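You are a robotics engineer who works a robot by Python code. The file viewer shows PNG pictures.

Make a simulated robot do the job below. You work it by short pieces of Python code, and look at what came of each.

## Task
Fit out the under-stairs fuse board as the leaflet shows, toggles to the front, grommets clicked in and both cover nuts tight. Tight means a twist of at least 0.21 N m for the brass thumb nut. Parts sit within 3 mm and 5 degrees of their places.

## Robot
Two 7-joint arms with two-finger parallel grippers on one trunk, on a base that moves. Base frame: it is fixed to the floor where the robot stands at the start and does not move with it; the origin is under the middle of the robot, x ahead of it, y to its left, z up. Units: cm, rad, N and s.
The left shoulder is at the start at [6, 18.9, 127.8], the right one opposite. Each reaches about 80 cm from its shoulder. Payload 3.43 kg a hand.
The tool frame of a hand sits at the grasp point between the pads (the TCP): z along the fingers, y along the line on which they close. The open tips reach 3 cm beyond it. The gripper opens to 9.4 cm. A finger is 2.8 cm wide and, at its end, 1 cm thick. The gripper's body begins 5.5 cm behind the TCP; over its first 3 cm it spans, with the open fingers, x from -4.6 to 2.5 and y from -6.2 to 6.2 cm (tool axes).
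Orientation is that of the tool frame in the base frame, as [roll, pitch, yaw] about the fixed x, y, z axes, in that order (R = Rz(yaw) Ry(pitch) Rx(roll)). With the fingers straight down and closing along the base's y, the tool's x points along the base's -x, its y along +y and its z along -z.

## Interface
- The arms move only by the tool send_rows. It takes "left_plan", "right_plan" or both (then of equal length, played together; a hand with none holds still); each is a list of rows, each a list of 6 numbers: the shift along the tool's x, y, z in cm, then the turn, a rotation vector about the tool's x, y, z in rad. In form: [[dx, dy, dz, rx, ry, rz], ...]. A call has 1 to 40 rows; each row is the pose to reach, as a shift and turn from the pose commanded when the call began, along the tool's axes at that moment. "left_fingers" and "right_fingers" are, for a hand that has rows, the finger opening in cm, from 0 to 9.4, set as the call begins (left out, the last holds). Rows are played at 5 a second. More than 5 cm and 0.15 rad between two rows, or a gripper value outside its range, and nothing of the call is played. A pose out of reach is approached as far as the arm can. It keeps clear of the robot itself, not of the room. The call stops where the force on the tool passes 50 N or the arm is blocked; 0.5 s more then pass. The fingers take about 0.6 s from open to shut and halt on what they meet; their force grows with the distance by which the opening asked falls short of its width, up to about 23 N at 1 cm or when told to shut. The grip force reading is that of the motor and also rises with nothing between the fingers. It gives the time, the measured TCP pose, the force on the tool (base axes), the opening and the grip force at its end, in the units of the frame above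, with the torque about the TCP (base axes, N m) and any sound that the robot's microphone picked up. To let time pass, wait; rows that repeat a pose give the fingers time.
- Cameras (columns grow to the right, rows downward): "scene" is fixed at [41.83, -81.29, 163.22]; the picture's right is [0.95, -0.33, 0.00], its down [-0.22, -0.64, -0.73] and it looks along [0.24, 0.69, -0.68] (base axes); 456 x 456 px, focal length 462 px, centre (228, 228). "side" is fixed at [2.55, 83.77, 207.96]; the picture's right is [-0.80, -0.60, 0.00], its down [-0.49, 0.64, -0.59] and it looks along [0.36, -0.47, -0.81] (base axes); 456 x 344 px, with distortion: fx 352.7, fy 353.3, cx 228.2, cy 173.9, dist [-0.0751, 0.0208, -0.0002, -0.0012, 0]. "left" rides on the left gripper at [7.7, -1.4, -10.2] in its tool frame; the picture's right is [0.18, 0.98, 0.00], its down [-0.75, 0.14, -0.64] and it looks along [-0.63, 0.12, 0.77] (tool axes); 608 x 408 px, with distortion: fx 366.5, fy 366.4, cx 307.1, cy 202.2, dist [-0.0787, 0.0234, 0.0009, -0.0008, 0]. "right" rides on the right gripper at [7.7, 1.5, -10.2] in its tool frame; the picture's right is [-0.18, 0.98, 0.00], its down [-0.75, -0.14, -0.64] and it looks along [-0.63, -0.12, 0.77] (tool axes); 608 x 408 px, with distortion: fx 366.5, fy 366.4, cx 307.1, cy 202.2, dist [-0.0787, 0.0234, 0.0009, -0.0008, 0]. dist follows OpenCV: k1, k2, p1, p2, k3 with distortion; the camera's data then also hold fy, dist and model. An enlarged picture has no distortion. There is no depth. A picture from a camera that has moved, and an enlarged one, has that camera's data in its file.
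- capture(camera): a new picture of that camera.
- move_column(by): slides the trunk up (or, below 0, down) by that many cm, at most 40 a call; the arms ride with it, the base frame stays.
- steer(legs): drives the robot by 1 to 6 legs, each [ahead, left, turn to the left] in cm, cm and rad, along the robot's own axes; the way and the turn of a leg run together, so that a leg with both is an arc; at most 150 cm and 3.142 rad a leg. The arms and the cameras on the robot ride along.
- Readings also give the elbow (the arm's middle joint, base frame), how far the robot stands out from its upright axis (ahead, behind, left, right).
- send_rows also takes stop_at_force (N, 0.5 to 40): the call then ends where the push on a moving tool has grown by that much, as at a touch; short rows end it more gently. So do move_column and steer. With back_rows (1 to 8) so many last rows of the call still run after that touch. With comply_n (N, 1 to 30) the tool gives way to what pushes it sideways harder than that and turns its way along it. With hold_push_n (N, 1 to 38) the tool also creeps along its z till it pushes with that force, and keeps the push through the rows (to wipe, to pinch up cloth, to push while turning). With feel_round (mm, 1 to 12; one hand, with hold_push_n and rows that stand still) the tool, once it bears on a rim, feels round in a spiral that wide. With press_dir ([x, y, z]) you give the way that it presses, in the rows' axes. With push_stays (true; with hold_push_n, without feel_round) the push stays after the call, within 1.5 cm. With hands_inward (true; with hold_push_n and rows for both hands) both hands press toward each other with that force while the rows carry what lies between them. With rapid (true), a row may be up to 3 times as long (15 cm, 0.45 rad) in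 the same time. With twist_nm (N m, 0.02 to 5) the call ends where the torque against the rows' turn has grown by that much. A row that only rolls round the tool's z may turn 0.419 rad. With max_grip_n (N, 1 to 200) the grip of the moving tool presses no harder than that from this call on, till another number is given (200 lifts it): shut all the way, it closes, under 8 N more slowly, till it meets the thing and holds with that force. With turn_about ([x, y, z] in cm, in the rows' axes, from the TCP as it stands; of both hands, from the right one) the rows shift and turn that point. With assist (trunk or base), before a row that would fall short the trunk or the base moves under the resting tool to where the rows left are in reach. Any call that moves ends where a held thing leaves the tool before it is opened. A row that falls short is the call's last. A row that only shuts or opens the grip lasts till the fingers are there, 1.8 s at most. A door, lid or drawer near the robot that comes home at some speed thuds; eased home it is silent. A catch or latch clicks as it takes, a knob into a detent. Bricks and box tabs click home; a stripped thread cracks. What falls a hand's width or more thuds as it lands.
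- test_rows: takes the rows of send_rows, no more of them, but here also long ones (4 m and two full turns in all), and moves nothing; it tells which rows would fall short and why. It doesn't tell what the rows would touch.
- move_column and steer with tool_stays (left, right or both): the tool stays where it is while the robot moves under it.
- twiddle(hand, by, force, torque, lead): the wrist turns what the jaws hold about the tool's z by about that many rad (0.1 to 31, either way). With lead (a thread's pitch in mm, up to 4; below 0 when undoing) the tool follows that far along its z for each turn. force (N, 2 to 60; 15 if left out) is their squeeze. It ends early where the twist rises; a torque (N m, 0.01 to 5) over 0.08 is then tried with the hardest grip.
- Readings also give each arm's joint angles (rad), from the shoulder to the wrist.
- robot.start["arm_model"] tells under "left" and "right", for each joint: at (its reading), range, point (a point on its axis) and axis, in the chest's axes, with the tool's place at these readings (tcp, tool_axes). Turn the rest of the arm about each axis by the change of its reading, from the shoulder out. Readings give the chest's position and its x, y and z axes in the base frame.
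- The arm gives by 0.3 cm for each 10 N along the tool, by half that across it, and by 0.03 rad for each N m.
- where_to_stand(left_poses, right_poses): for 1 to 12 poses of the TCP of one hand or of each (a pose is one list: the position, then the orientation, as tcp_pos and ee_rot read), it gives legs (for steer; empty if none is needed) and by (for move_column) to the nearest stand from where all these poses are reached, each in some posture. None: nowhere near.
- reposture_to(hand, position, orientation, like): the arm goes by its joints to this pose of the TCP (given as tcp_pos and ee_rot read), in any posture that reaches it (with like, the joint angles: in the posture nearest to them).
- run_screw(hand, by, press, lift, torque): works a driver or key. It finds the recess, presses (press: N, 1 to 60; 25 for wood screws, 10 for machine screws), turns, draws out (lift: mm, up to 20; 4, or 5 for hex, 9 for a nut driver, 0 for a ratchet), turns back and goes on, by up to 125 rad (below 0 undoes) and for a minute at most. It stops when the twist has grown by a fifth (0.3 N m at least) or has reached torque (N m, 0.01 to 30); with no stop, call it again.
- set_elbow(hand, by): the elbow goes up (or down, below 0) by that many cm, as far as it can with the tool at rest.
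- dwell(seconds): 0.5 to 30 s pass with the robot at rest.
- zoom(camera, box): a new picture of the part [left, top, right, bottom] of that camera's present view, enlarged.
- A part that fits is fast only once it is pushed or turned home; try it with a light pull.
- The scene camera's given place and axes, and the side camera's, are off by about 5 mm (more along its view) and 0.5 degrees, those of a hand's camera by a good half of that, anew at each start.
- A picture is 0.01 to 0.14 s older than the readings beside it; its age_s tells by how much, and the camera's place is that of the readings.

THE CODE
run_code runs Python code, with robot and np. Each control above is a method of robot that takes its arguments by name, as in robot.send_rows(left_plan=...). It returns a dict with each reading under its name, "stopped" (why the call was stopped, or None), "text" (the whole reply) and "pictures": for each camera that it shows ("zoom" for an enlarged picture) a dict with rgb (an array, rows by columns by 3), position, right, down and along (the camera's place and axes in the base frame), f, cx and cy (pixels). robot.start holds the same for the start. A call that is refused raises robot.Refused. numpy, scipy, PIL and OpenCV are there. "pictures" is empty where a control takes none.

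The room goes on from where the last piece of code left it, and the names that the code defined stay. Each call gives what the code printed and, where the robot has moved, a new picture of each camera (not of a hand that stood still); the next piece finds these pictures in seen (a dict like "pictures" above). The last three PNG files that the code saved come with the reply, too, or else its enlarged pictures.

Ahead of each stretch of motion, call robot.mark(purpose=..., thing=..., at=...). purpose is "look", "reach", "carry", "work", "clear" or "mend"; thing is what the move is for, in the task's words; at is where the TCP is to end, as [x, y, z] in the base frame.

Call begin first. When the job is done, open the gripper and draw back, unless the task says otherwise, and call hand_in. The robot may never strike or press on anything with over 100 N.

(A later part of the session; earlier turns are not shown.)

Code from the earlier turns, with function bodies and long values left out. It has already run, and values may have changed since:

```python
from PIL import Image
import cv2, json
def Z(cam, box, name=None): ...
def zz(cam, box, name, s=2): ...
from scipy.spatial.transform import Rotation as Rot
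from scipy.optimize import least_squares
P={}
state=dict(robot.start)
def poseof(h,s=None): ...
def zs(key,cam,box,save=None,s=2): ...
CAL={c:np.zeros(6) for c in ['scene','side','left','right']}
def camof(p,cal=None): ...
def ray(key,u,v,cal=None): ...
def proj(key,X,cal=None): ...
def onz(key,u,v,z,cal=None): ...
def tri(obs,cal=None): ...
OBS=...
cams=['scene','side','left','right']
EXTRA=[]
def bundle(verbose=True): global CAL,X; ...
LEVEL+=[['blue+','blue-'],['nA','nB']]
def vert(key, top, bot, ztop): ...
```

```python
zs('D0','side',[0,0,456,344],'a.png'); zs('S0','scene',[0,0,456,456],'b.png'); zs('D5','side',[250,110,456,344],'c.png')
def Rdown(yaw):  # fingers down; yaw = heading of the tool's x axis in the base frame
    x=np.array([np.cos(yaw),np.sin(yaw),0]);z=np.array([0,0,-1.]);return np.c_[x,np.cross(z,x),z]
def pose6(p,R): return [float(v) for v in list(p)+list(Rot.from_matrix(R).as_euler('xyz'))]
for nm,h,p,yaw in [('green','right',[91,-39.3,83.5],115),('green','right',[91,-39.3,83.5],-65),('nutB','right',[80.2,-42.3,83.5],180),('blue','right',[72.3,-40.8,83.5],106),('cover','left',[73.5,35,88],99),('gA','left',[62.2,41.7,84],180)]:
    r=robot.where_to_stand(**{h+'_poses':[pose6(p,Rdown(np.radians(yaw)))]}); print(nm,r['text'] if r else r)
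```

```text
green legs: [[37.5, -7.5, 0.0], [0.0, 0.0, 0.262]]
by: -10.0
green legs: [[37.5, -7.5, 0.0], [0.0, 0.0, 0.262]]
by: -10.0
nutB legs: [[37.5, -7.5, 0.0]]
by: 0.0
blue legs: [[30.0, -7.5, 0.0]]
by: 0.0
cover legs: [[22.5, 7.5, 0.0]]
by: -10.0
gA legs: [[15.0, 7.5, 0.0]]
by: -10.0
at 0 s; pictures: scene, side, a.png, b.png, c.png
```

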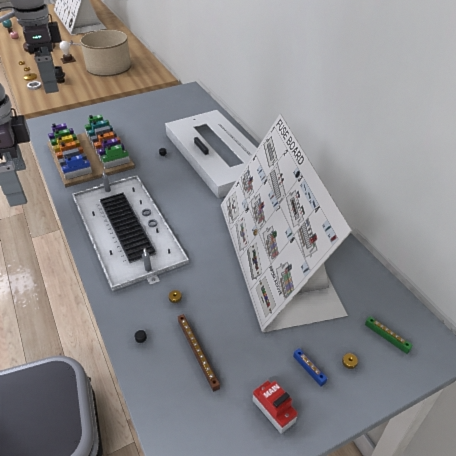

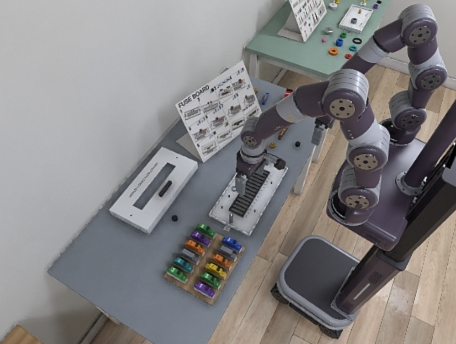

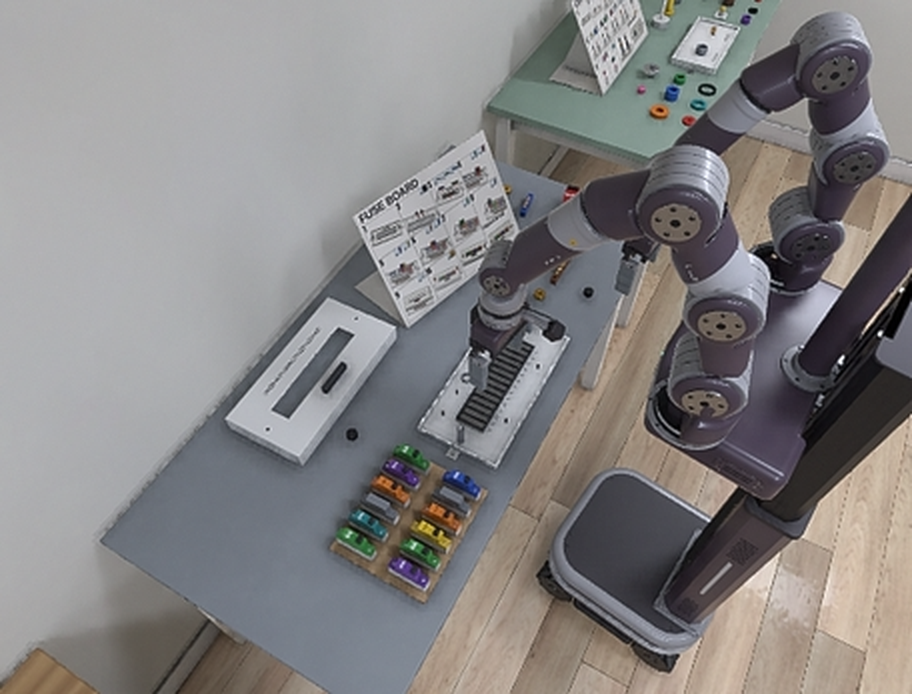

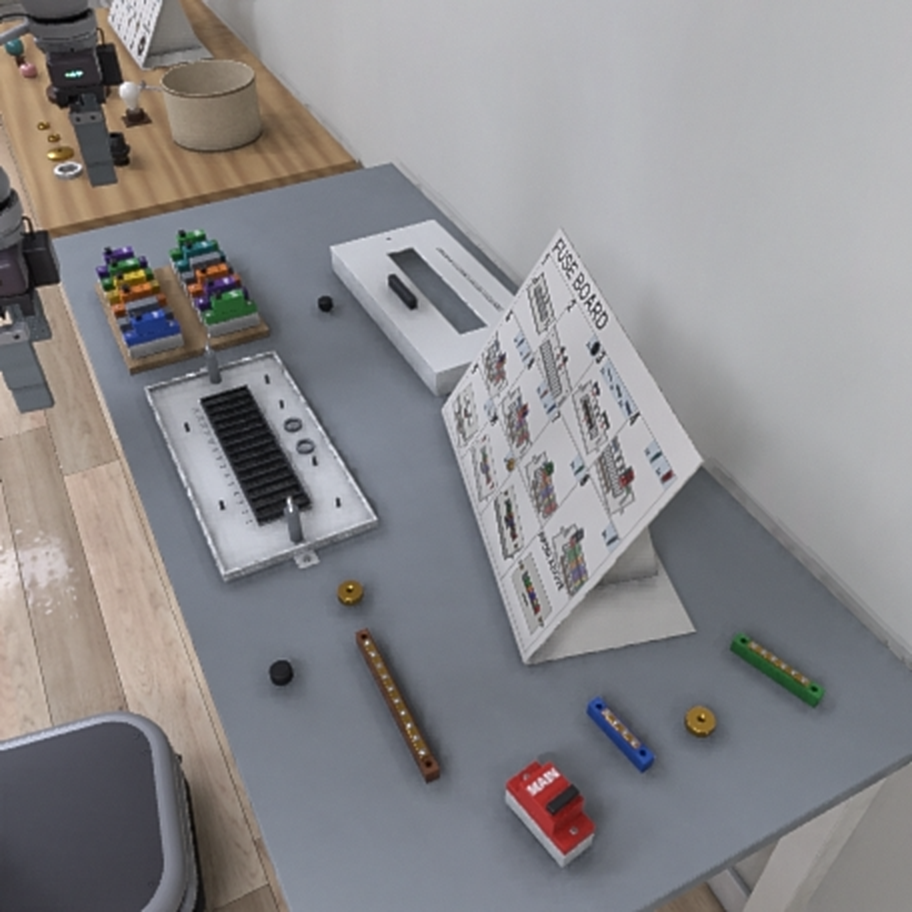

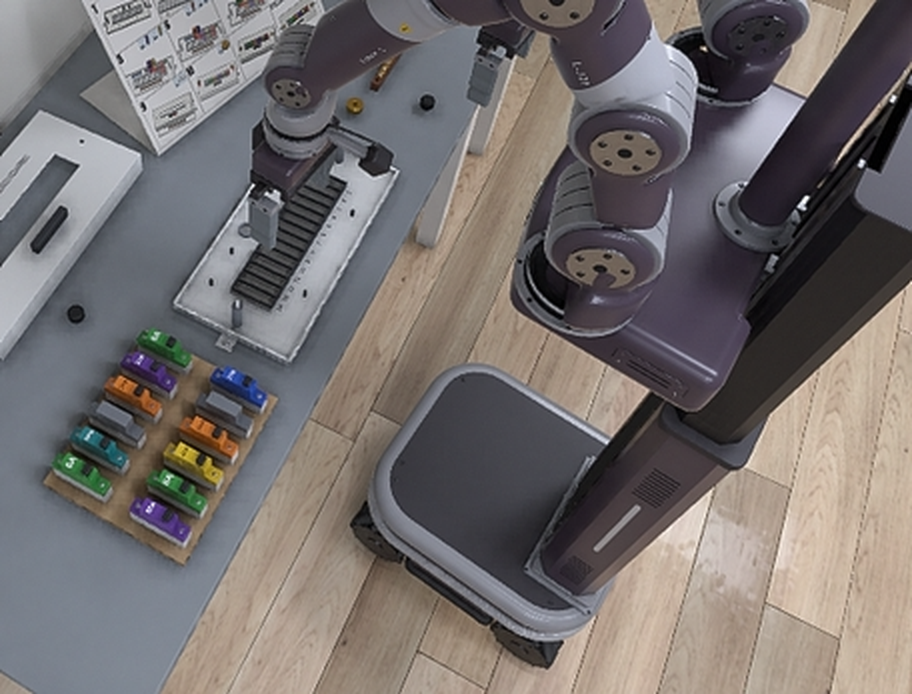

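```python
print('table front',onz('S0',290,912,80),onz('S0',60,275,80),onz('D0',407,690,80),'far-left back',onz('D0',101,542,80),'right edge',onz('S0',912,755,80),onz('S0',640,895,80))
print('leg',onz('D5',428,246,0),onz('D5',418,243,0),onz('D5',438,243,0),'leg2',onz('D5',478,155,0))
print('wheel',onz('D5',380,563,0),onz('D5',540,668,0))
for z in (20,25,30): print('base',z,onz('D5',385,470,z),onz('D5',435,385,z),onz('D5',372,505,z),'col',onz('D5',545,560,z),onz('D5',575,590,z),onz('S0',160,780,z))
print('chest',onz('D5',720,395,117.5),onz('D5',748,325,117.5),onz('D5',516,268,117.5),[ (z,onz('D5',690,410,z),onz('D5',515,303,z)) for z in (104,108,112)])
LF={'TL':[('S0',560,229),('D0',353,217)],'TR':[('S0',701,461),('D0',483,131)],'BL':[('S0',442,411),('D0',406,326)]}
for k,o in LF.items(): print(k,*tri(o))
print('BR',onz('S0',525,662,80),'foot',onz('S0',695,630,80))
AM=robot.start['arm_model']
def fk(h,q,allp=False):
    m=AM[h];R=np.eye(3);t=np.zeros(3);pts=[]
    for i in range(7):
        a=np.array(m['axis'][i]);a=a/np.linalg.norm(a);p=np.array(m['point'][i])
        pts.append(R@p+t)
        Ri=Rot.from_rotvec(a*(q[i]-m['at'][i])).as_matrix()
        t=t+R@(p-Ri@p);R=R@Ri
    T=R@np.array(m['tcp'])+t;Rt=R@np.array(m['tool_axes']).T
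    return (T,Rt,np.array(pts)) if allp else (T,Rt)
def ik(h,p,R,stand,q0=None):
    # stand = (x,y,heading,chest z)
    Rz=Rot.from_euler('z',stand[2]).as_matrix(); pc=Rz.T@(np.array(p)-[stand[0],stand[1],stand[3]]);Rc=Rz.T@R
    rg=np.array(AM[h]['range']);q0=np.array(AM[h]['at'] if q0 is None else q0)
    def f(q):
        T,Rt=fk(h,q);return np.r_[T-pc,30*Rot.from_matrix(Rt@Rc.T).as_rotvec(),0.01*(q-q0)]
    s=least_squares(f,np.clip(q0,rg[:,0]+.021,rg[:,1]-.021),bounds=(rg[:,0]+.02,rg[:,1]-.02))
    return s.x,np.linalg.norm(s.fun[:6])
for cz in (107.8,112.8,117.8,122.8,127.8,132.8):
    ok=[d for d in np.arange(6,62,1.) if ik('right',[5.9+d,-18.95,83.5],Rdown(np.pi),(0,0,0,cz))[1]<0.1]
    ok2=[d for d in np.arange(6,62,2.) if ik('right',[5.9+d,-18.95,98],Rdown(np.pi),(0,0,0,cz))[1]<0.1]
    print(cz,min(ok),max(ok),min(ok2),max(ok2))
```

```text
table front [ 38.48 -46.32  80.  ] [22.8  66.45 80.  ] [21.67 72.6  80.  ] far-left back [85.77 88.38 80.  ] right edge [ 98.26 -51.63  80.  ] [ 67.35 -54.84  80.  ]
leg [ 44.08 -51.53   0.  ] [ 46.49 -50.81   0.  ] [ 42.56 -53.77   0.  ] leg2 [ 48.04 -83.98   0.  ]
wheel [13.17 20.01  0.  ] [-21.43  18.19   0.  ]
base 20 [20.63 10.79 20.  ] [ 21.91 -10.39  20.  ] [19.   18.03 20.  ] col [-11.59   7.57  20.  ] [-18.27   9.09  20.  ] [19.82  6.26 20.  ]
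base 25 [20.15 12.73 25.  ] [21.4  -7.88 25.  ] [18.56 19.78 25.  ] col [-11.22   9.6   25.  ] [-17.72  11.08  25.  ] [20.6  3.2 25. ]
base 30 [19.66 14.68 30.  ] [20.88 -5.37 30.  ] [18.12 21.54 30.  ] col [-10.84  11.63  30.  ] [-17.17  13.07  30.  ] [21.39  0.15 30.  ]
chest [-10.76  22.78 117.5 ] [-10.18  13.67 117.5 ] [ 11.78  21.76 117.5 ] [(104, array([-10.75,  17.39, 104.  ]), array([ 10.99,  16.92, 104.  ])), (108, array([-10.25,  19.95, 108.  ]), array([ 10.66,  19.49, 108.  ])), (112, array([ -9.74,  22.51, 112.  ]), array([ 10.34,  22.07, 112.  ]))]
TL [ 86.31  10.1  106.29] [0.01 0.01]
TR [ 81.46 -31.51 106.29] [0.1 0.1]
BL [71.7  11.83 80.52] [0.26 0.26]
BR [ 66.97 -29.47  80.  ] foot [ 85.92 -31.72  80.  ]
107.8 7.0 54.0 18.0 44.0
112.8 6.0 55.0 16.0 50.0
117.8 6.0 56.0 12.0 52.0
122.8 6.0 55.0 6.0 54.0
127.8 6.0 54.0 6.0 54.0
132.8 6.0 52.0 6.0 56.0
at 0 s; pictures: none, as the robot has not moved
```

```python
def overlay(key,pts=(),lines=(),save='a.png',gamma=1.0,col=(255,0,0)):
    p=P[key];s=p['s'];rgb=np.clip((p['rgb']/255.)**gamma*255,0,255).astype('uint8')
    im=cv2.resize(rgb,None,fx=s,fy=s,interpolation=cv2.INTER_CUBIC)
    for L in lines:
        q=proj(key,np.array(L))-0.5
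        cv2.polylines(im,[np.round(q*16).astype(np.int32)],False,col,1,cv2.LINE_AA,4)
    for X_ in pts:
        q=proj(key,X_)-0.5
        if np.abs(q).max()<1e4: cv2.circle(im,tuple(int(v) for v in np.round(q*16)),40,(0,255,255),1,cv2.LINE_AA,4)
    if save: Image.fromarray(im).save(save)
    return im
def fingerlines(h,key,w):
    t,R=P[key]['tool'];L=[]
    for sy in(-1,1):
        L.append([t+R@np.array([x,sy*w/2,z]) for x,z in [(1.4,0),(1.4,3),(-1.4,3),(-1.4,0)]])
    return L
zs('LfA','left',[130,80,232,200]);zs('LfB','left',[385,120,487,220]);zs('RfA','right',[140,120,242,220]);zs('RfB','right',[385,80,487,200])
ims=[overlay(k,lines=fingerlines(h,k,9.39),save=None,gamma=0.7) for h,k in [('left','LfA'),('left','LfB'),('right','RfA'),('right','RfB')]]
Image.fromarray(ims[0]).save('a.png');Image.fromarray(ims[1]).save('b.png');Image.fromarray(ims[2]).save('c.png')
```

```text
at 0 s; pictures: a.png, b.png, c.png
```

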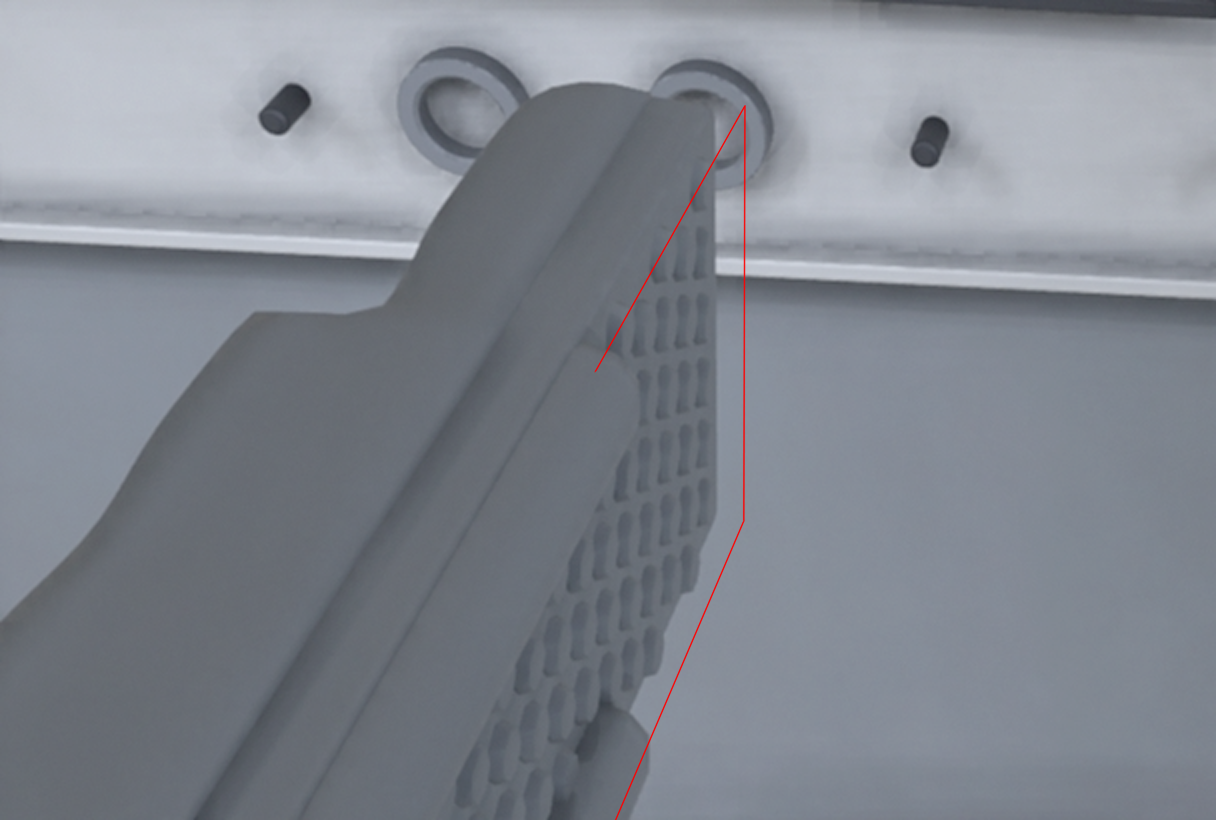

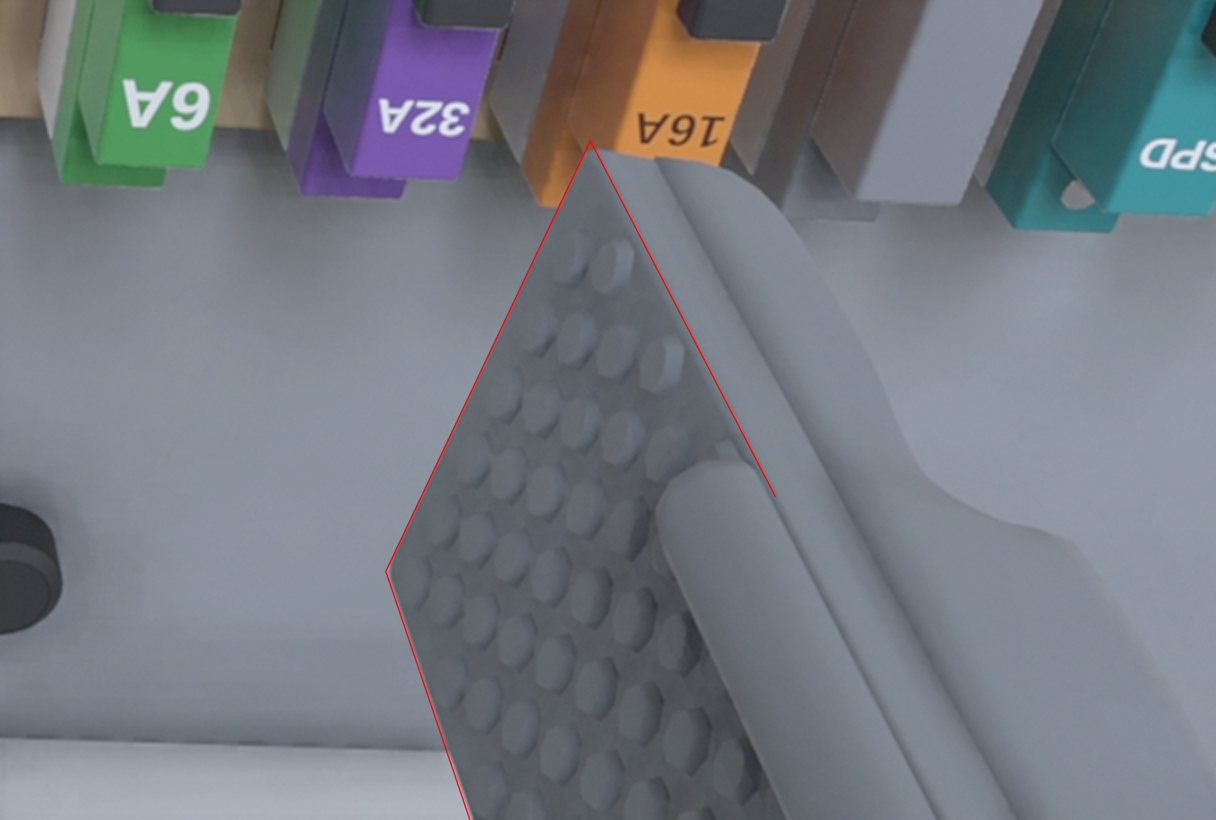

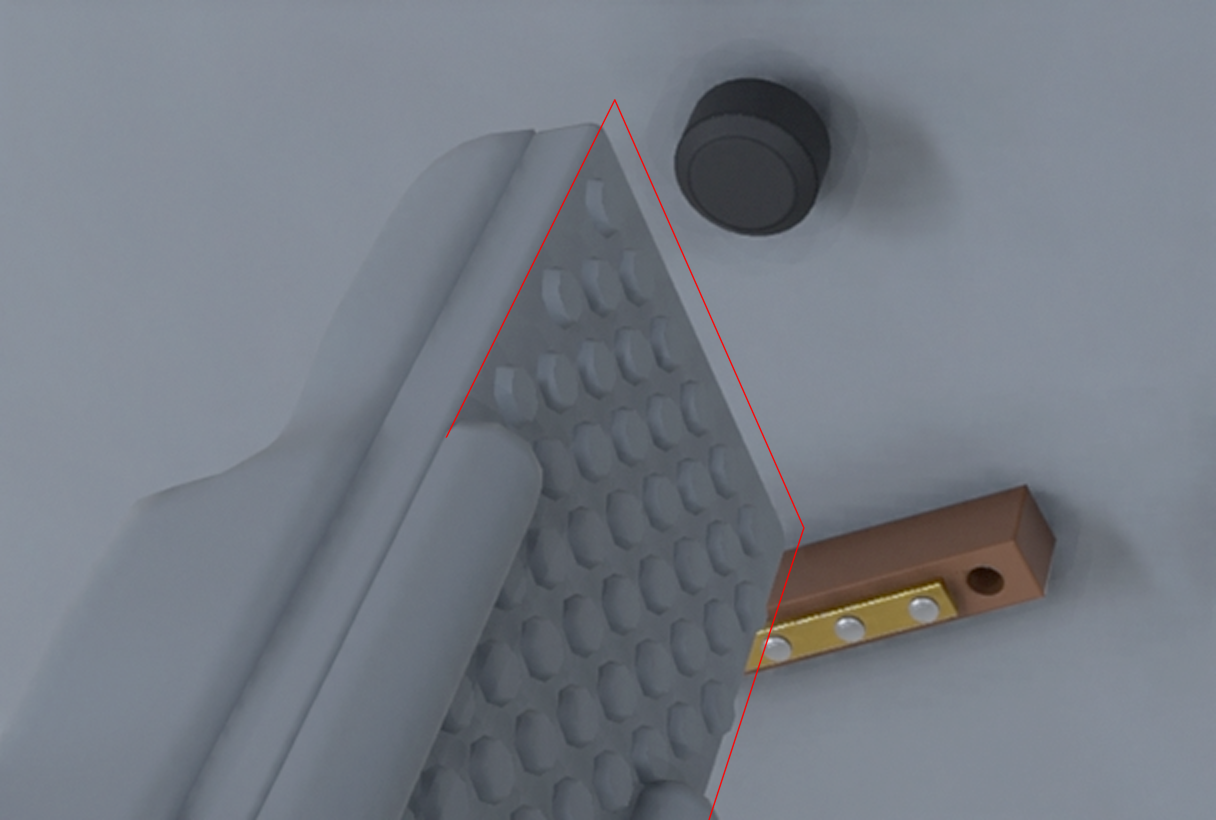

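```python
Image.fromarray(ims[3]).save('a.png')
D=np.radians
def wts(L=(),R=()):
    kw={}
    if L: kw['left_poses']=[pose6(p[:3],Rdown(D(p[3]))) for p in L]
    if R: kw['right_poses']=[pose6(p[:3],Rdown(D(p[3]))) for p in R]
    r=robot.where_to_stand(**kw); return r['text'] if r else r
print('1',wts(L=[(62.2,41.7,83.7,188),(62.2,41.7,92,188),(51.5,15.2,84,188)],R=[(42.5,-23.1,83.7,188),(52.2,10.5,84,188),(52.2,10.5,92,188),(52.6,-30,83.5,277),(39.15,11.05,84,278),(39.15,11.05,92,278)]))
print('2',wts(R=[(91,-39.3,83.5,295),(91,-39.3,92,295)]))
print('3',wts(L=[(33.2,57.8,88,98),(44.8,59.4,88,98),(44.8,59.4,97,98),(36,38,88,98),(46.6,4.5,88,98),(44,24,88,98),(73.5,35,87.5,99),(73.5,35,100,99),(41.5,11.4,89,98)],R=[(72.3,-40.8,83.5,286),(50.4,22.8,84,278),(53.2,2.9,84,278),(62.2,-46.5,88,199),(47,1.2,88,98),(80.2,-42.3,83.5,188),(47.8,-4.7,90,188)]))
```

```text
1 legs: [[15.0, 7.5, 0.0]]
by: -10.0
2 legs: [[37.5, -7.5, 0.0], [0.0, 0.0, 0.262]]
by: -10.0
3 legs: None
by: None
at 0 s; pictures: scene, side, a.png
```

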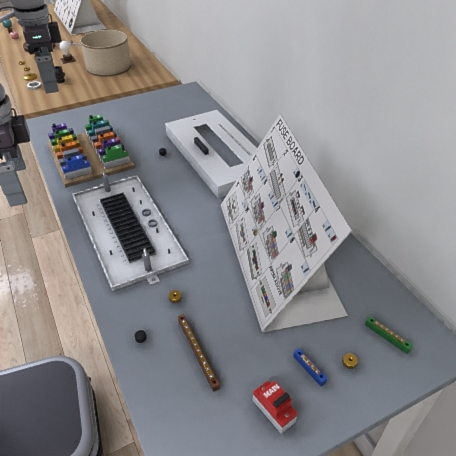

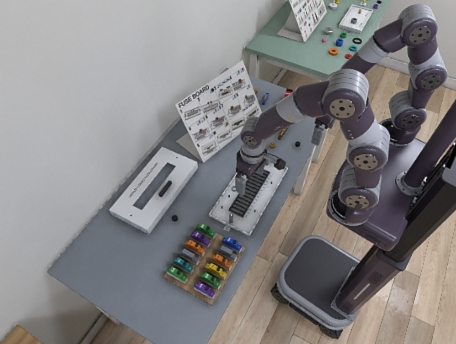

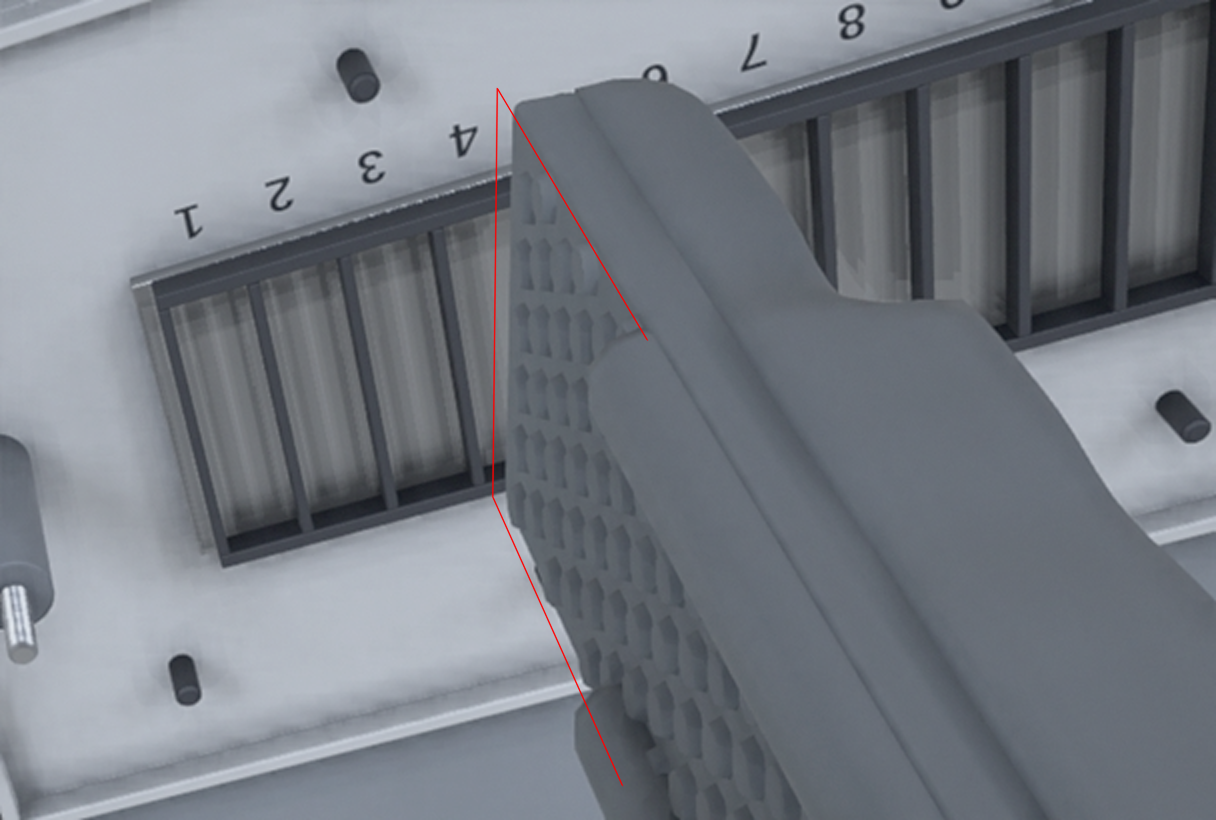

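```python
FING=[('LfA',715,103,1,-1,9.39),('LfA',717,522,-1,-1,9.39),('LfB',595,148,1,1,9.39),('LfB',390,570,-1,1,9.39),
      ('RfA',600,121,1,-1,9.39),('RfA',787,541,-1,-1,9.39),('RfB',513,101,1,1,9.39),('RfB',508,512,-1,1,9.39)]
def add(k,*o): OBS.setdefault(k,[]); OBS[k]+=list(o)
add('pinB2',('LfA',274,119),('S7',505,467));add('pinB3',('LfA',925,152),('RfB',1195,428),('S7',306,126));add('ring-',('LfA',464,114),('S7',451,389))
add('pinF-',('RfB',364,86));add('pinB1',('RfB',187,694),('S7',648,713));add('stud-',('RfB',23,651),('S7',356,707));add('gB',('RfA',743,182));add('bus+',('RfA',985,580))
OBS['frF-']=[('S1',451,645),('L1',222,97),('RfB',153,283)];add('frB-',('RfB',221,565));OBS.pop('rimF-');LEVEL[3]=['rimB+','rimB-']
add('gA',('S8',449,471))
from scipy.sparse import lil_matrix
def bundle(verbose=True):
    global CAL,X,FP
    names=list(OBS); idx={k:i for i,k in enumerate(names)}
    X0=np.array([X[k] if k in X else tri(OBS[k])[0] for k in names])
    keys=sorted({o[0] for k in names for o in OBS[k]}|{f[0] for f in FING})
    by={key:[(idx[k],o[1],o[2]) for k in names for o in OBS[k] if o[0]==key] for key in keys}
    zero={c:np.zeros(6) for c in cams}; base={key:camof(P[key],zero) for key in keys}
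    def res(x):
        cal={c:x[6*i:6*i+6] for i,c in enumerate(cams)};fp=x[24:27];XX=x[27:].reshape(-1,3);r=[]
        dR={c:Rot.from_rotvec(cal[c][3:]).as_matrix() for c in cams}
        def pr(key,Y):
            p=P[key];o,R=base[key];o=o+R@cal[p['cam']][:3];R=R@dR[p['cam']];q=(Y-o)@R
            return np.stack([q[...,0]/q[...,2]*p['f']+p['cx'],q[...,1]/q[...,2]*p['f']+p['cy']],-1)*p['s'],q[...,2]
        for key in keys:
            if not by[key]: continue
            a=np.array(by[key]);uv,dep=pr(key,XX[a[:,0].astype(int)])
            sig=np.sqrt(1.3**2+(0.02*P[key]['f']*P[key]['s']/dep)**2)
            r.append(((uv-a[:,1:])/sig[:,None]).ravel())
        for key,u,v,sx,sy,w in FING:
            t,R=P[key]['tool'];uv,_=pr(key,t+R@np.array([sx*fp[0],sy*(w/2+fp[1]),fp[2]]));r.append((uv-(u,v))/np.array([4,6]))
        r.append((fp-[1.38,0.05,2.98])/[0.04,0.05,0.04])
        for g in LEVEL:
            z=np.array([XX[idx[k],2] for k in g if k in idx]); r.append((z-z.mean())/0.015)
        for c in cams:
            s=1.5 if c in('scene','side') else 0.7
            r+=[cal[c][:3]/(np.array([.3,.3,.5])*s),cal[c][3:]/(0.0055*s)]
        for f in EXTRA: r.append(np.atleast_1d(f(cal,{k:XX[idx[k]] for k in names})))
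        return np.concatenate(r)
    x0=np.r_[np.concatenate([CAL[c] for c in cams]),FP,X0.ravel()]
    sol=least_squares(res,x0,loss='soft_l1',x_scale='jac',max_nfev=40)
    CAL={c:sol.x[6*i:6*i+6] for i,c in enumerate(cams)};FP=sol.x[24:27];X=dict(zip(names,sol.x[27:].reshape(-1,3)))
    if verbose:
        print('cost',round(sol.cost,1),len(sol.fun),FP)
        for c in cams: print(c,CAL[c][:3],np.degrees(CAL[c][3:]))
    return sol
FP=np.array([1.38,0.05,2.98])
import time;t0=time.time();sol=bundle();print(time.time()-t0)
for k in ['gA','gB','ring-','stud+','stud-','pinF+','pinF-','pinB1','pinB2','pinB3','pinB4','bus+','cbF-','mB5f']: print(k,X[k])
print('3a',wts(L=[(33.2,57.8,88,98),(44.8,59.4,88,98),(44.8,59.4,97,98),(36,38,88,98),(46.6,4.5,88,98),(44,24,88,98),(73.5,35,87.5,99),(73.5,35,100,99),(41.5,11.4,89,98)]))
print('3b',wts(R=[(72.3,-40.8,83.5,286),(50.4,22.8,84,278),(53.2,2.9,84,278),(62.2,-46.5,88,199),(47,1.2,88,98),(80.2,-42.3,83.5,188),(47.8,-4.7,90,188)]))
print('3c',wts(L=[(33.2,57.8,88,98),(44.8,59.4,88,98),(44.8,59.4,97,98),(36,38,88,98),(46.6,4.5,88,98),(44,24,88,98)],R=[(72.3,-40.8,83.5,286),(50.4,22.8,84,278),(53.2,2.9,84,278),(62.2,-46.5,88,199),(47,1.2,88,98)]))
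```

```text
cost 56.6 426 [1.38 0.06 2.98]
scene [0.11 0.33 1.12] [-0.21 -0.17  0.23]
side [-0.25  0.09 -0.61] [-0.06  0.01  0.17]
left [ 0.01 -0.14  0.16] [-0.06 -0.1  -0.43]
right [ 0.04  0.07 -0.31] [-0.04  0.03  0.15]
5.241960763931274
gA [62.3  41.82 81.84]
gB [ 42.52 -23.23  81.83]
ring- [52.26 10.52 80.88]
stud+ [43.26 28.69 87.12]
stud- [47.89 -4.73 87.13]
pinF+ [38.1  19.13 81.48]
pinF- [40.32  3.06 81.48]
pinB1 [53.89 -1.15 81.47]
pinB2 [52.75  7.02 81.48]
pinB3 [50.96 19.75 81.47]
pinB4 [50.08 25.92 81.47]
bus+ [ 51.67 -21.99  81.54]
cbF- [72.14 15.62 79.72]
mB5f [42.24 55.15 84.73]
3a legs: [[15.0, 15.0, 0.0], [0.0, 0.0, -0.524]]
by: 0.0
3b legs: [[22.5, -7.5, 0.0], [0.0, 0.0, 0.524]]
by: -20.0
3c legs: [[22.5, 0.0, 0.0]]
by: -10.0
at 0 s; pictures: scene, side
```

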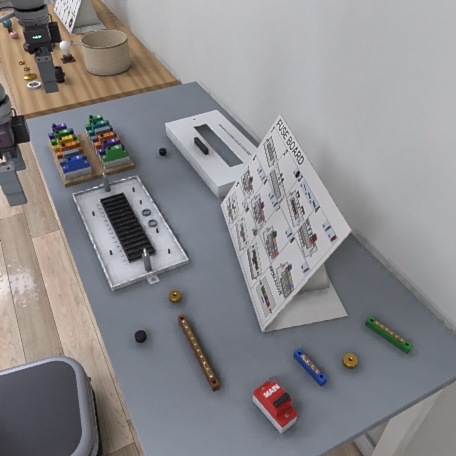

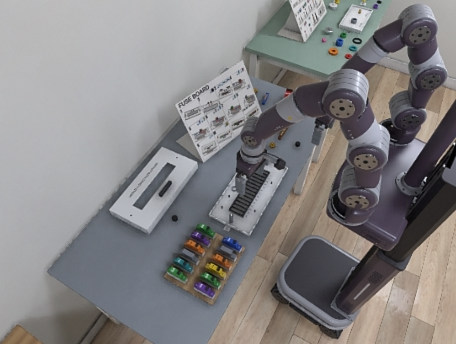

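```python
CMD={h:poseof(h) for h in('left','right')}
def upd(r):
    for k,v in r.items():
        if k not in('pictures',): state[k]=v
    return r
def yawof(h):
    R=poseof(h)[1]; return np.degrees(np.arctan2(R[1,0],R[0,0]))%360
def brief(r,hs=('left','right')):
    print('t',r.get('time'),'stopped:',r.get('stopped'))
    for h in hs:
        p,R=poseof(h); print(' ',h,p,'yaw %.2f'%yawof(h),'tilt',np.degrees(R[:2,2]),'F',state[h+'_contact_force'],'T',state[h+'_wrist_torque'],'w',state[h+'_width'],state[h+'_finger_force'],'cmd-meas',CMD[h][0]-p)
    known=('time','left_','right_','trunk','robot x','stands','chest','at ')
    for l in r['text'].split('\n'):
        if not l.startswith(known): print('  >',l)
def dense(h,wps,rad=5.):
    # wps: list of (x,y,z,yaw deg); corners rounded
    p0,R0=poseof(h); y0=yawof(h)
    while wps[0][3]-y0>200: y0+=360
    while wps[0][3]-y0<-200: y0-=360
    W=np.array([list(p0)+[y0]]+[list(w) for w in wps],float)
    out=[W[0]]
    for i in range(1,len(W)):
        if i<len(W)-1:
            l1=np.linalg.norm(W[i,:3]-W[i-1,:3]);l2=np.linalg.norm(W[i+1,:3]-W[i,:3])
            rr=rad[i-1] if hasattr(rad,'__len__') else rad
            a=W[i]+(W[i-1]-W[i])*min(0.5 if i>1 else 0.7,rr/max(l1,1e-6));b=W[i]+(W[i+1]-W[i])*min(0.5 if i<len(W)-2 else 0.8,rr/max(l2,1e-6))
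            s=out[-1];out+=[s+(a-s)*t for t in np.linspace(0,1,30)[1:]]
            out+=[(1-t)**2*a+2*t*(1-t)*W[i]+t*t*b for t in np.linspace(0,1,30)[1:]]
        else:
            s=out[-1];out+=[s+(W[i]-s)*t for t in np.linspace(0,1,30)[1:]]
    return np.array(out)
def plan(h,wps,v=4.0,rad=5.,n=None,w=0.135):
    Q=dense(h,wps,rad); d=np.diff(Q,axis=0)
    m=np.r_[0,np.cumsum(np.maximum(np.linalg.norm(d[:,:3],axis=1)/v,np.abs(np.radians(d[:,3]))/w)+1e-9)]
    N=n or int(np.ceil(m[-1]+2))
    ramp=min(2.0,N/2); tt=np.linspace(0,N,N*50+1); vel=np.minimum(1,np.minimum(tt,N-tt)/ramp); s=np.cumsum(vel); s=(s/s[-1])[50::50]*m[-1]
    return np.array([np.interp(s,m,Q[:,j]) for j in range(4)]).T
def torows(h,path,lean=None):
    p0,R0=poseof(h); E=R0@Rdown(D(yawof(h))).T; e=Rot.from_matrix(E).as_rotvec(); rows=[]
    Rc=CMD[h][1]
    for i,q in enumerate(path):
        f=min(1,(i+1)/max(1,min(len(path),4)))
        R=Rot.from_rotvec(e*(1-f)+(0 if lean is None else np.array(lean)*f)).as_matrix()@Rdown(D(q[3]))
        dp=Rc.T@(q[:3]-p0); dr=Rot.from_matrix(Rc.T@R@R0.T@Rc).as_rotvec()
        rows.append([float(x) for x in np.r_[dp,dr]])
    return rows
def send(quiet=False,**kw):
    r=upd(robot.send_rows(**kw)); hs=[h for h in('left','right') if h+'_plan' in kw]
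    for h in hs:
        p,R=CMD[h]; last=np.array(kw[h+'_plan'][-1])
        if r['stopped'] or any(k in kw for k in('hold_push_n','comply_n')): CMD[h]=poseof(h)
        else: CMD[h]=(p+R@last[:3],R@Rot.from_rotvec(last[3:]).as_matrix())
    if not quiet: brief(r,hs)
    return r
def go(h,wps,fingers=None,v=4.0,rad=5.,test=True,lean=None,**kw):
    rows=torows(h,plan(h,wps,v,rad),lean)
    if test:
        t=robot.test_rows(**{h+'_plan':rows})
        if 'short' in t['text'] and 'no row' not in t['text'].lower() and 'none' not in t['text'].lower(): print('TEST:',t['text']); raise RuntimeError('rows fall short')
    a={h+'_plan':rows}
    if fingers is not None: a[h+'_fingers']=fingers
    return send(**a,**kw)
def resync():
    for h in('left','right'): CMD[h]=poseof(h)
robot.mark(purpose='reach',thing='grommet',at=[62.3,41.8,84.0])
r=upd(robot.steer(legs=[[13,3,0]])); resync(); print(r['text'])
rows=torows('left',plan('left',[(61,41,103,187),(62.3,41.8,91,188)]))
print(robot.test_rows(left_plan=rows))
```

```text
time: 2.0
left_tcp_pos: [49.15, 31.14, 117.39]
left_ee_rot: [-3.141, -0.002, -3.141]
left_contact_force: [0.4, 0.0, -0.4]
left_wrist_torque: [0.0, -0.02, -0.03]
left_width: 9.39
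left_finger_force: 0.0
left_joint angles: [0.298, 0.168, 0.209, 2.087, 0.0, 0.679, -0.3]
left_elbow: [30.12, 25.59, 157.07]
right_tcp_pos: [40.9, -3.54, 114.86]
right_ee_rot: [-3.14, -0.001, -3.141]
right_contact_force: [0.4, 0.6, -0.2]
right_wrist_torque: [-0.01, 0.0, -0.04]
right_width: 9.39
right_finger_force: 0.1
right_joint angles: [-0.515, 0.017, 0.332, 2.29, -0.002, 0.504, 0.515]
right_elbow: [27.17, -11.76, 157.57]
trunk travel left (down, up): [-85.0, 14.0]
robot x, y, heading: [13.3, 2.64, 0.002]
stands out: [41.2, 25.9, 34.4, 27.7]
chest position: [13.12, 3.11, 127.71]
chest axes: [[1.0, 0.0001, -0.0008], [-0.0001, 1.0, -0.0006], [0.0008, 0.0006, 1.0]]
{'stopped': None, 'text': 'every row is in reach', 'every row is in reach': '', 'pictures': {}}
at 2 s; pictures: scene, right, left, side
```

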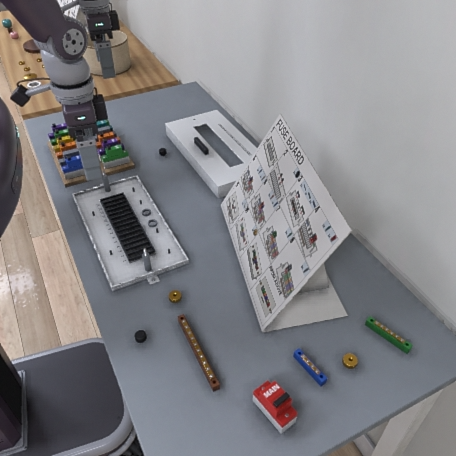

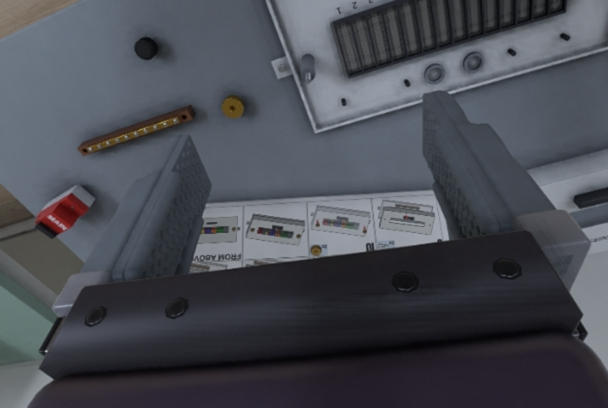

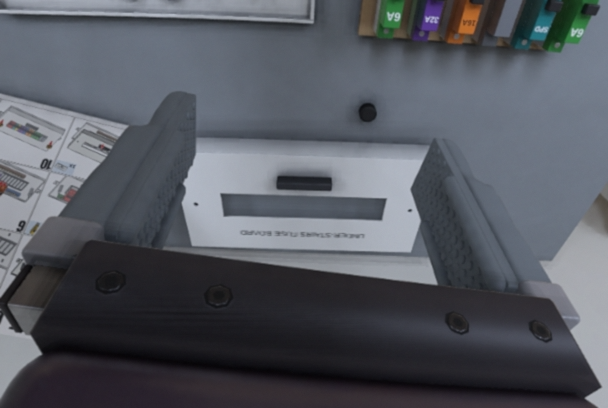

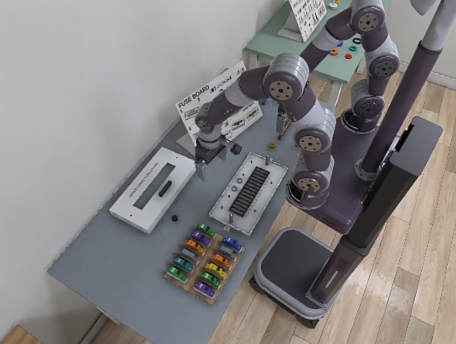

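```python
def show(key,names=None,save='a.png',gamma=0.8):
    p=P[key];H,W=p['rgb'].shape[:2];o,R=camof(p);out={}
    for k in (names or X):
        if (X[k]-o)@R[:,2]<1: continue
        q=proj(key,X[k])
        if 0<q[0]<W*p['s'] and 0<q[1]<H*p['s']: out[k]=q
    overlay(key,pts=[X[k] for k in out],save=save,gamma=gamma); print(key,{k:(int(round(v[0])),int(round(v[1]))) for k,v in out.items()})
zs('R3','right',[290,0,600,140]);show('R3',save='a.png')
zs('R4','right',[25,20,260,245]);show('R4',save='b.png')
zs('D6','side',[200,145,290,240]);show('D6',save='c.png')
zs('L4','left',[180,90,440,260]);zs('L5','left',[340,0,608,130]);
```

```text
R3 {'pinB4': (1072, 180), 'pinB3': (853, 248), 'pinB2': (441, 376), 'pinB1': (201, 450), 'stud-': (67, 365), 'frB+': (1067, 78), 'frB-': (217, 354), 'frF-': (161, 146), 'rimB-': (92, 559), 'ring-': (544, 336), 'cbF-': (642, 760)}
R4 {'stud-': (1130, 248), 'rimB-': (1154, 429), 'scr-': (1038, 203), 'gB': (549, 131), 'nA': (867, 342), 'bus+': (697, 370), 'blue+': (553, 791)}
D6 {'pinF+': (527, 476), 'pinF-': (649, 270), 'pinB4': (287, 448), 'pinB3': (340, 368), 'pinB2': (442, 212), 'pinB1': (503, 119), 'stud+': (354, 496), 'stud-': (623, 71), 'frF+': (440, 519), 'frB+': (336, 468), 'frB-': (535, 155), 'frF-': (634, 197), 'rimB+': (188, 509), 'rimB-': (494, 52), 'ring-': (414, 259), 'scr-': (636, 103), 'mF1b': (305, 691), 'mB1f': (216, 645), 'mB1b': (116, 594), 'mB2b': (75, 653), 'cvF-': (105, 124), 'cbF-': (109, 166), 'scr+': (324, 605)}
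at 2 s; pictures: a.png, b.png, c.png
```

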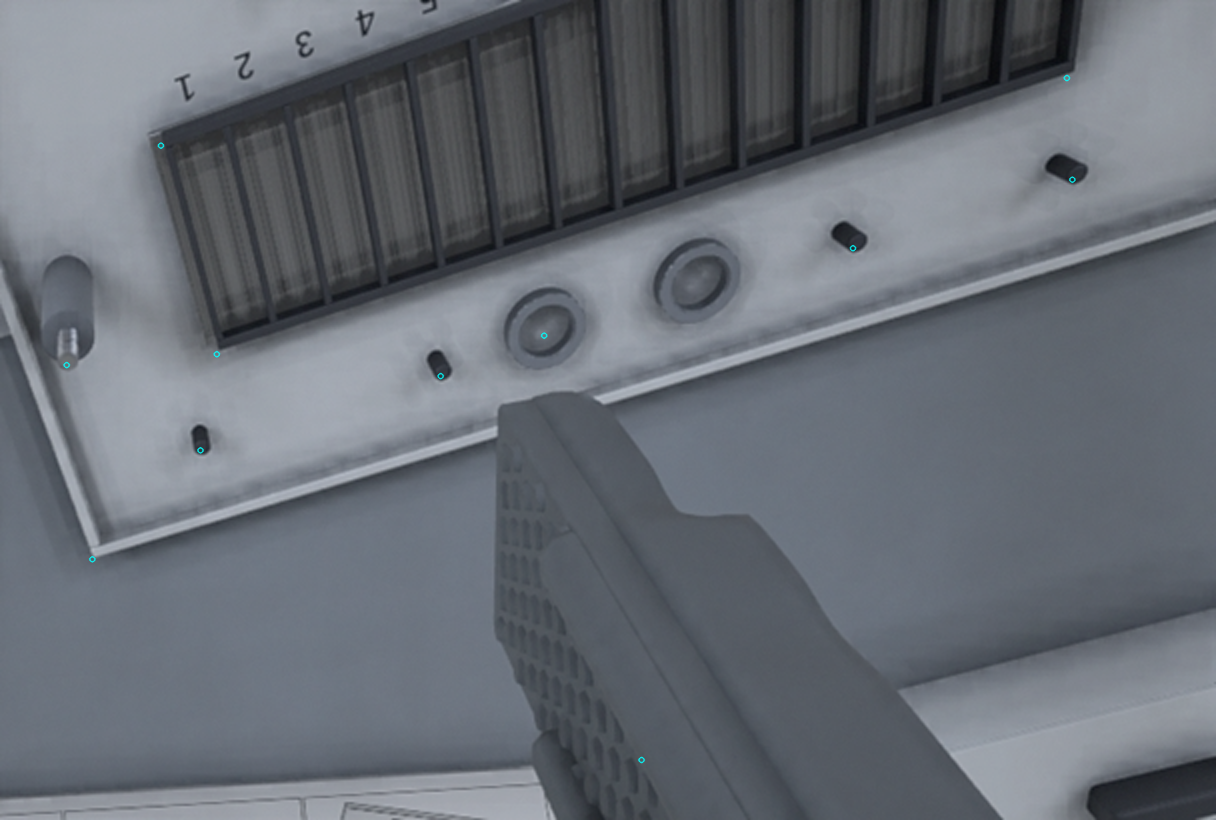

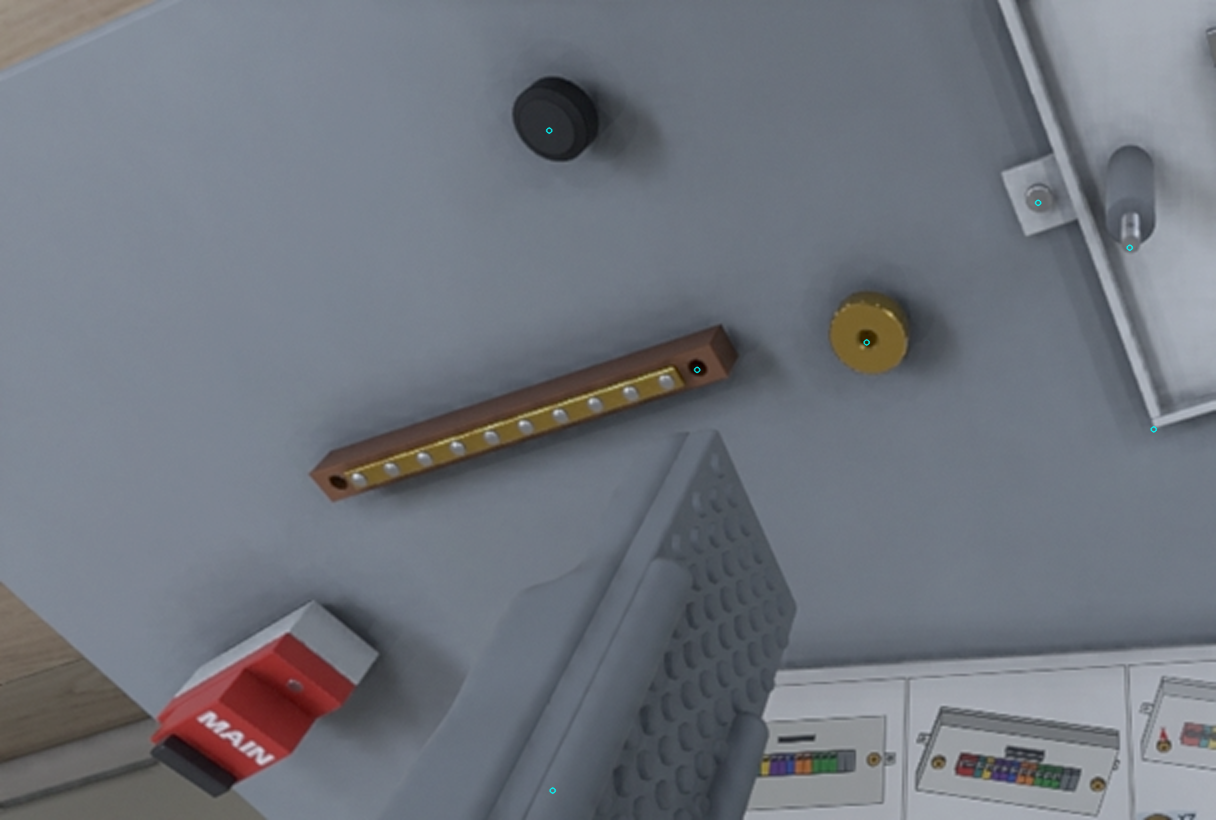

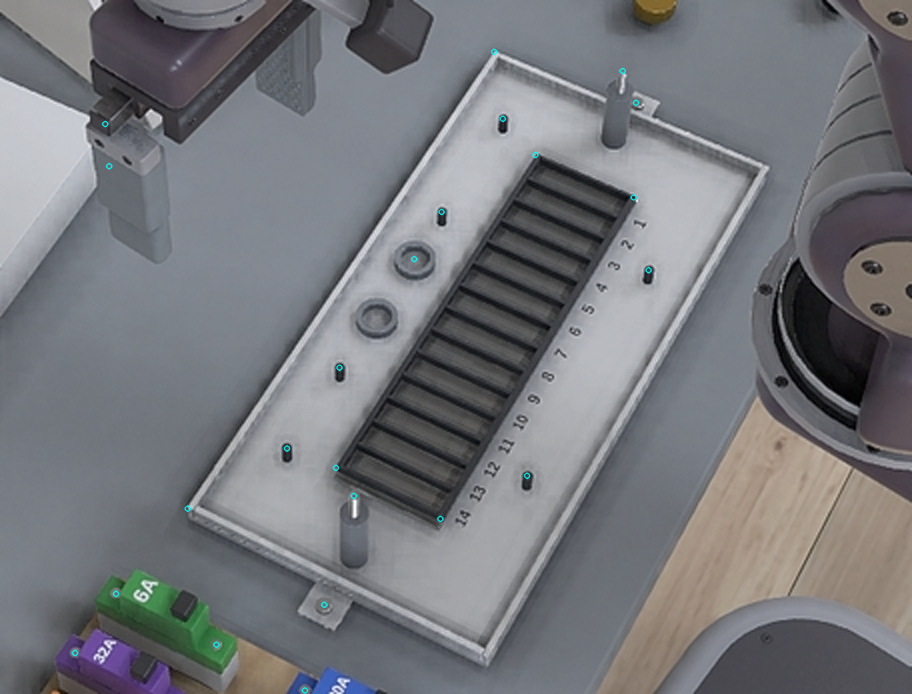

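```python
def addv(key,**d):
    for k,(u,v) in d.items(): add(k.replace('_p','+').replace('_m','-'),(key,u,v))
addv('R3',pinB4=(1076,173),pinB3=(856,241),pinB2=(442,371),pinB1=(202,446),stud_m=(68,359),frB_p=(1074,69),frB_m=(219,349),frF_m=(162,136),rimB_m=(95,555),ring_m=(545,331),ring_p=(697,283))
addv('R4',gB=(549,128),nA=(868,340),bus_p=(697,368),bus_m=(338,482),scr_m=(1039,199),stud_m=(1131,242),rimB_m=(1156,427))
addv('S5',bus_m=(716,774));addv('S7',ring_p=(377,260));addv('D6',ring_p=(377,317),ring_m=(414,259),pinF_p=(527,477),pinF_m=(649,271),pinB1=(503,119),pinB2=(442,212))
LEVEL+=[['ring+','ring-'],['bus+','bus-','blue+']]
show('L4',save='a.png')
def go(h,wps,fingers=None,v=4.0,rad=5.,test=True,lean=None,**kw):
    rows=torows(h,plan(h,wps,v,rad),lean)
    if test:
        t=robot.test_rows(**{h+'_plan':rows})
        if 'every row is in reach' not in t['text']: print('TEST:',t['text']); raise RuntimeError('rows fall short')
    a={h+'_plan':rows}
    if fingers is not None: a[h+'_fingers']=fingers
    return send(**a,**kw)
go('left',[(61,41,103,187),(62.3,41.8,89,188)],fingers=4.6,rad=9)
zs('L6','left',[180,20,480,222]);show('L6',save='b.png')
zs('L7','left',[0,0,608,408]);show('L7',save='c.png')
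```

```text
L4 {'cvF+': (1198, 349), 'cvB+': (1071, 772), 'cvH+': (1067, 581), 'cwF+': (959, 524), 'cwB+': (936, 628), 'cwB-': (206, 605), 'cwF-': (193, 500), 'gA': (874, 139)}
t 5.2 stopped: None
  left [62.26 41.89 89.07] yaw 187.83 tilt [ 0.25 -0.12] F [-0.5, 0.1, -0.6] T [0.01, 0.0, 0.03] w 4.59 0.1 cmd-meas [ 0.04 -0.09 -0.07]
  > left joints allow a turn about the tool's z of: [2.618, -3.316]
L6 {'gA': (513, 347)}
L7 {'cvF+': (916, 468), 'cvB+': (743, 742), 'cvH+': (760, 630), 'cwF+': (671, 584), 'cwB+': (646, 651), 'gA': (613, 218)}
at 5 s; pictures: scene, left, side, a.png, b.png, c.png
```

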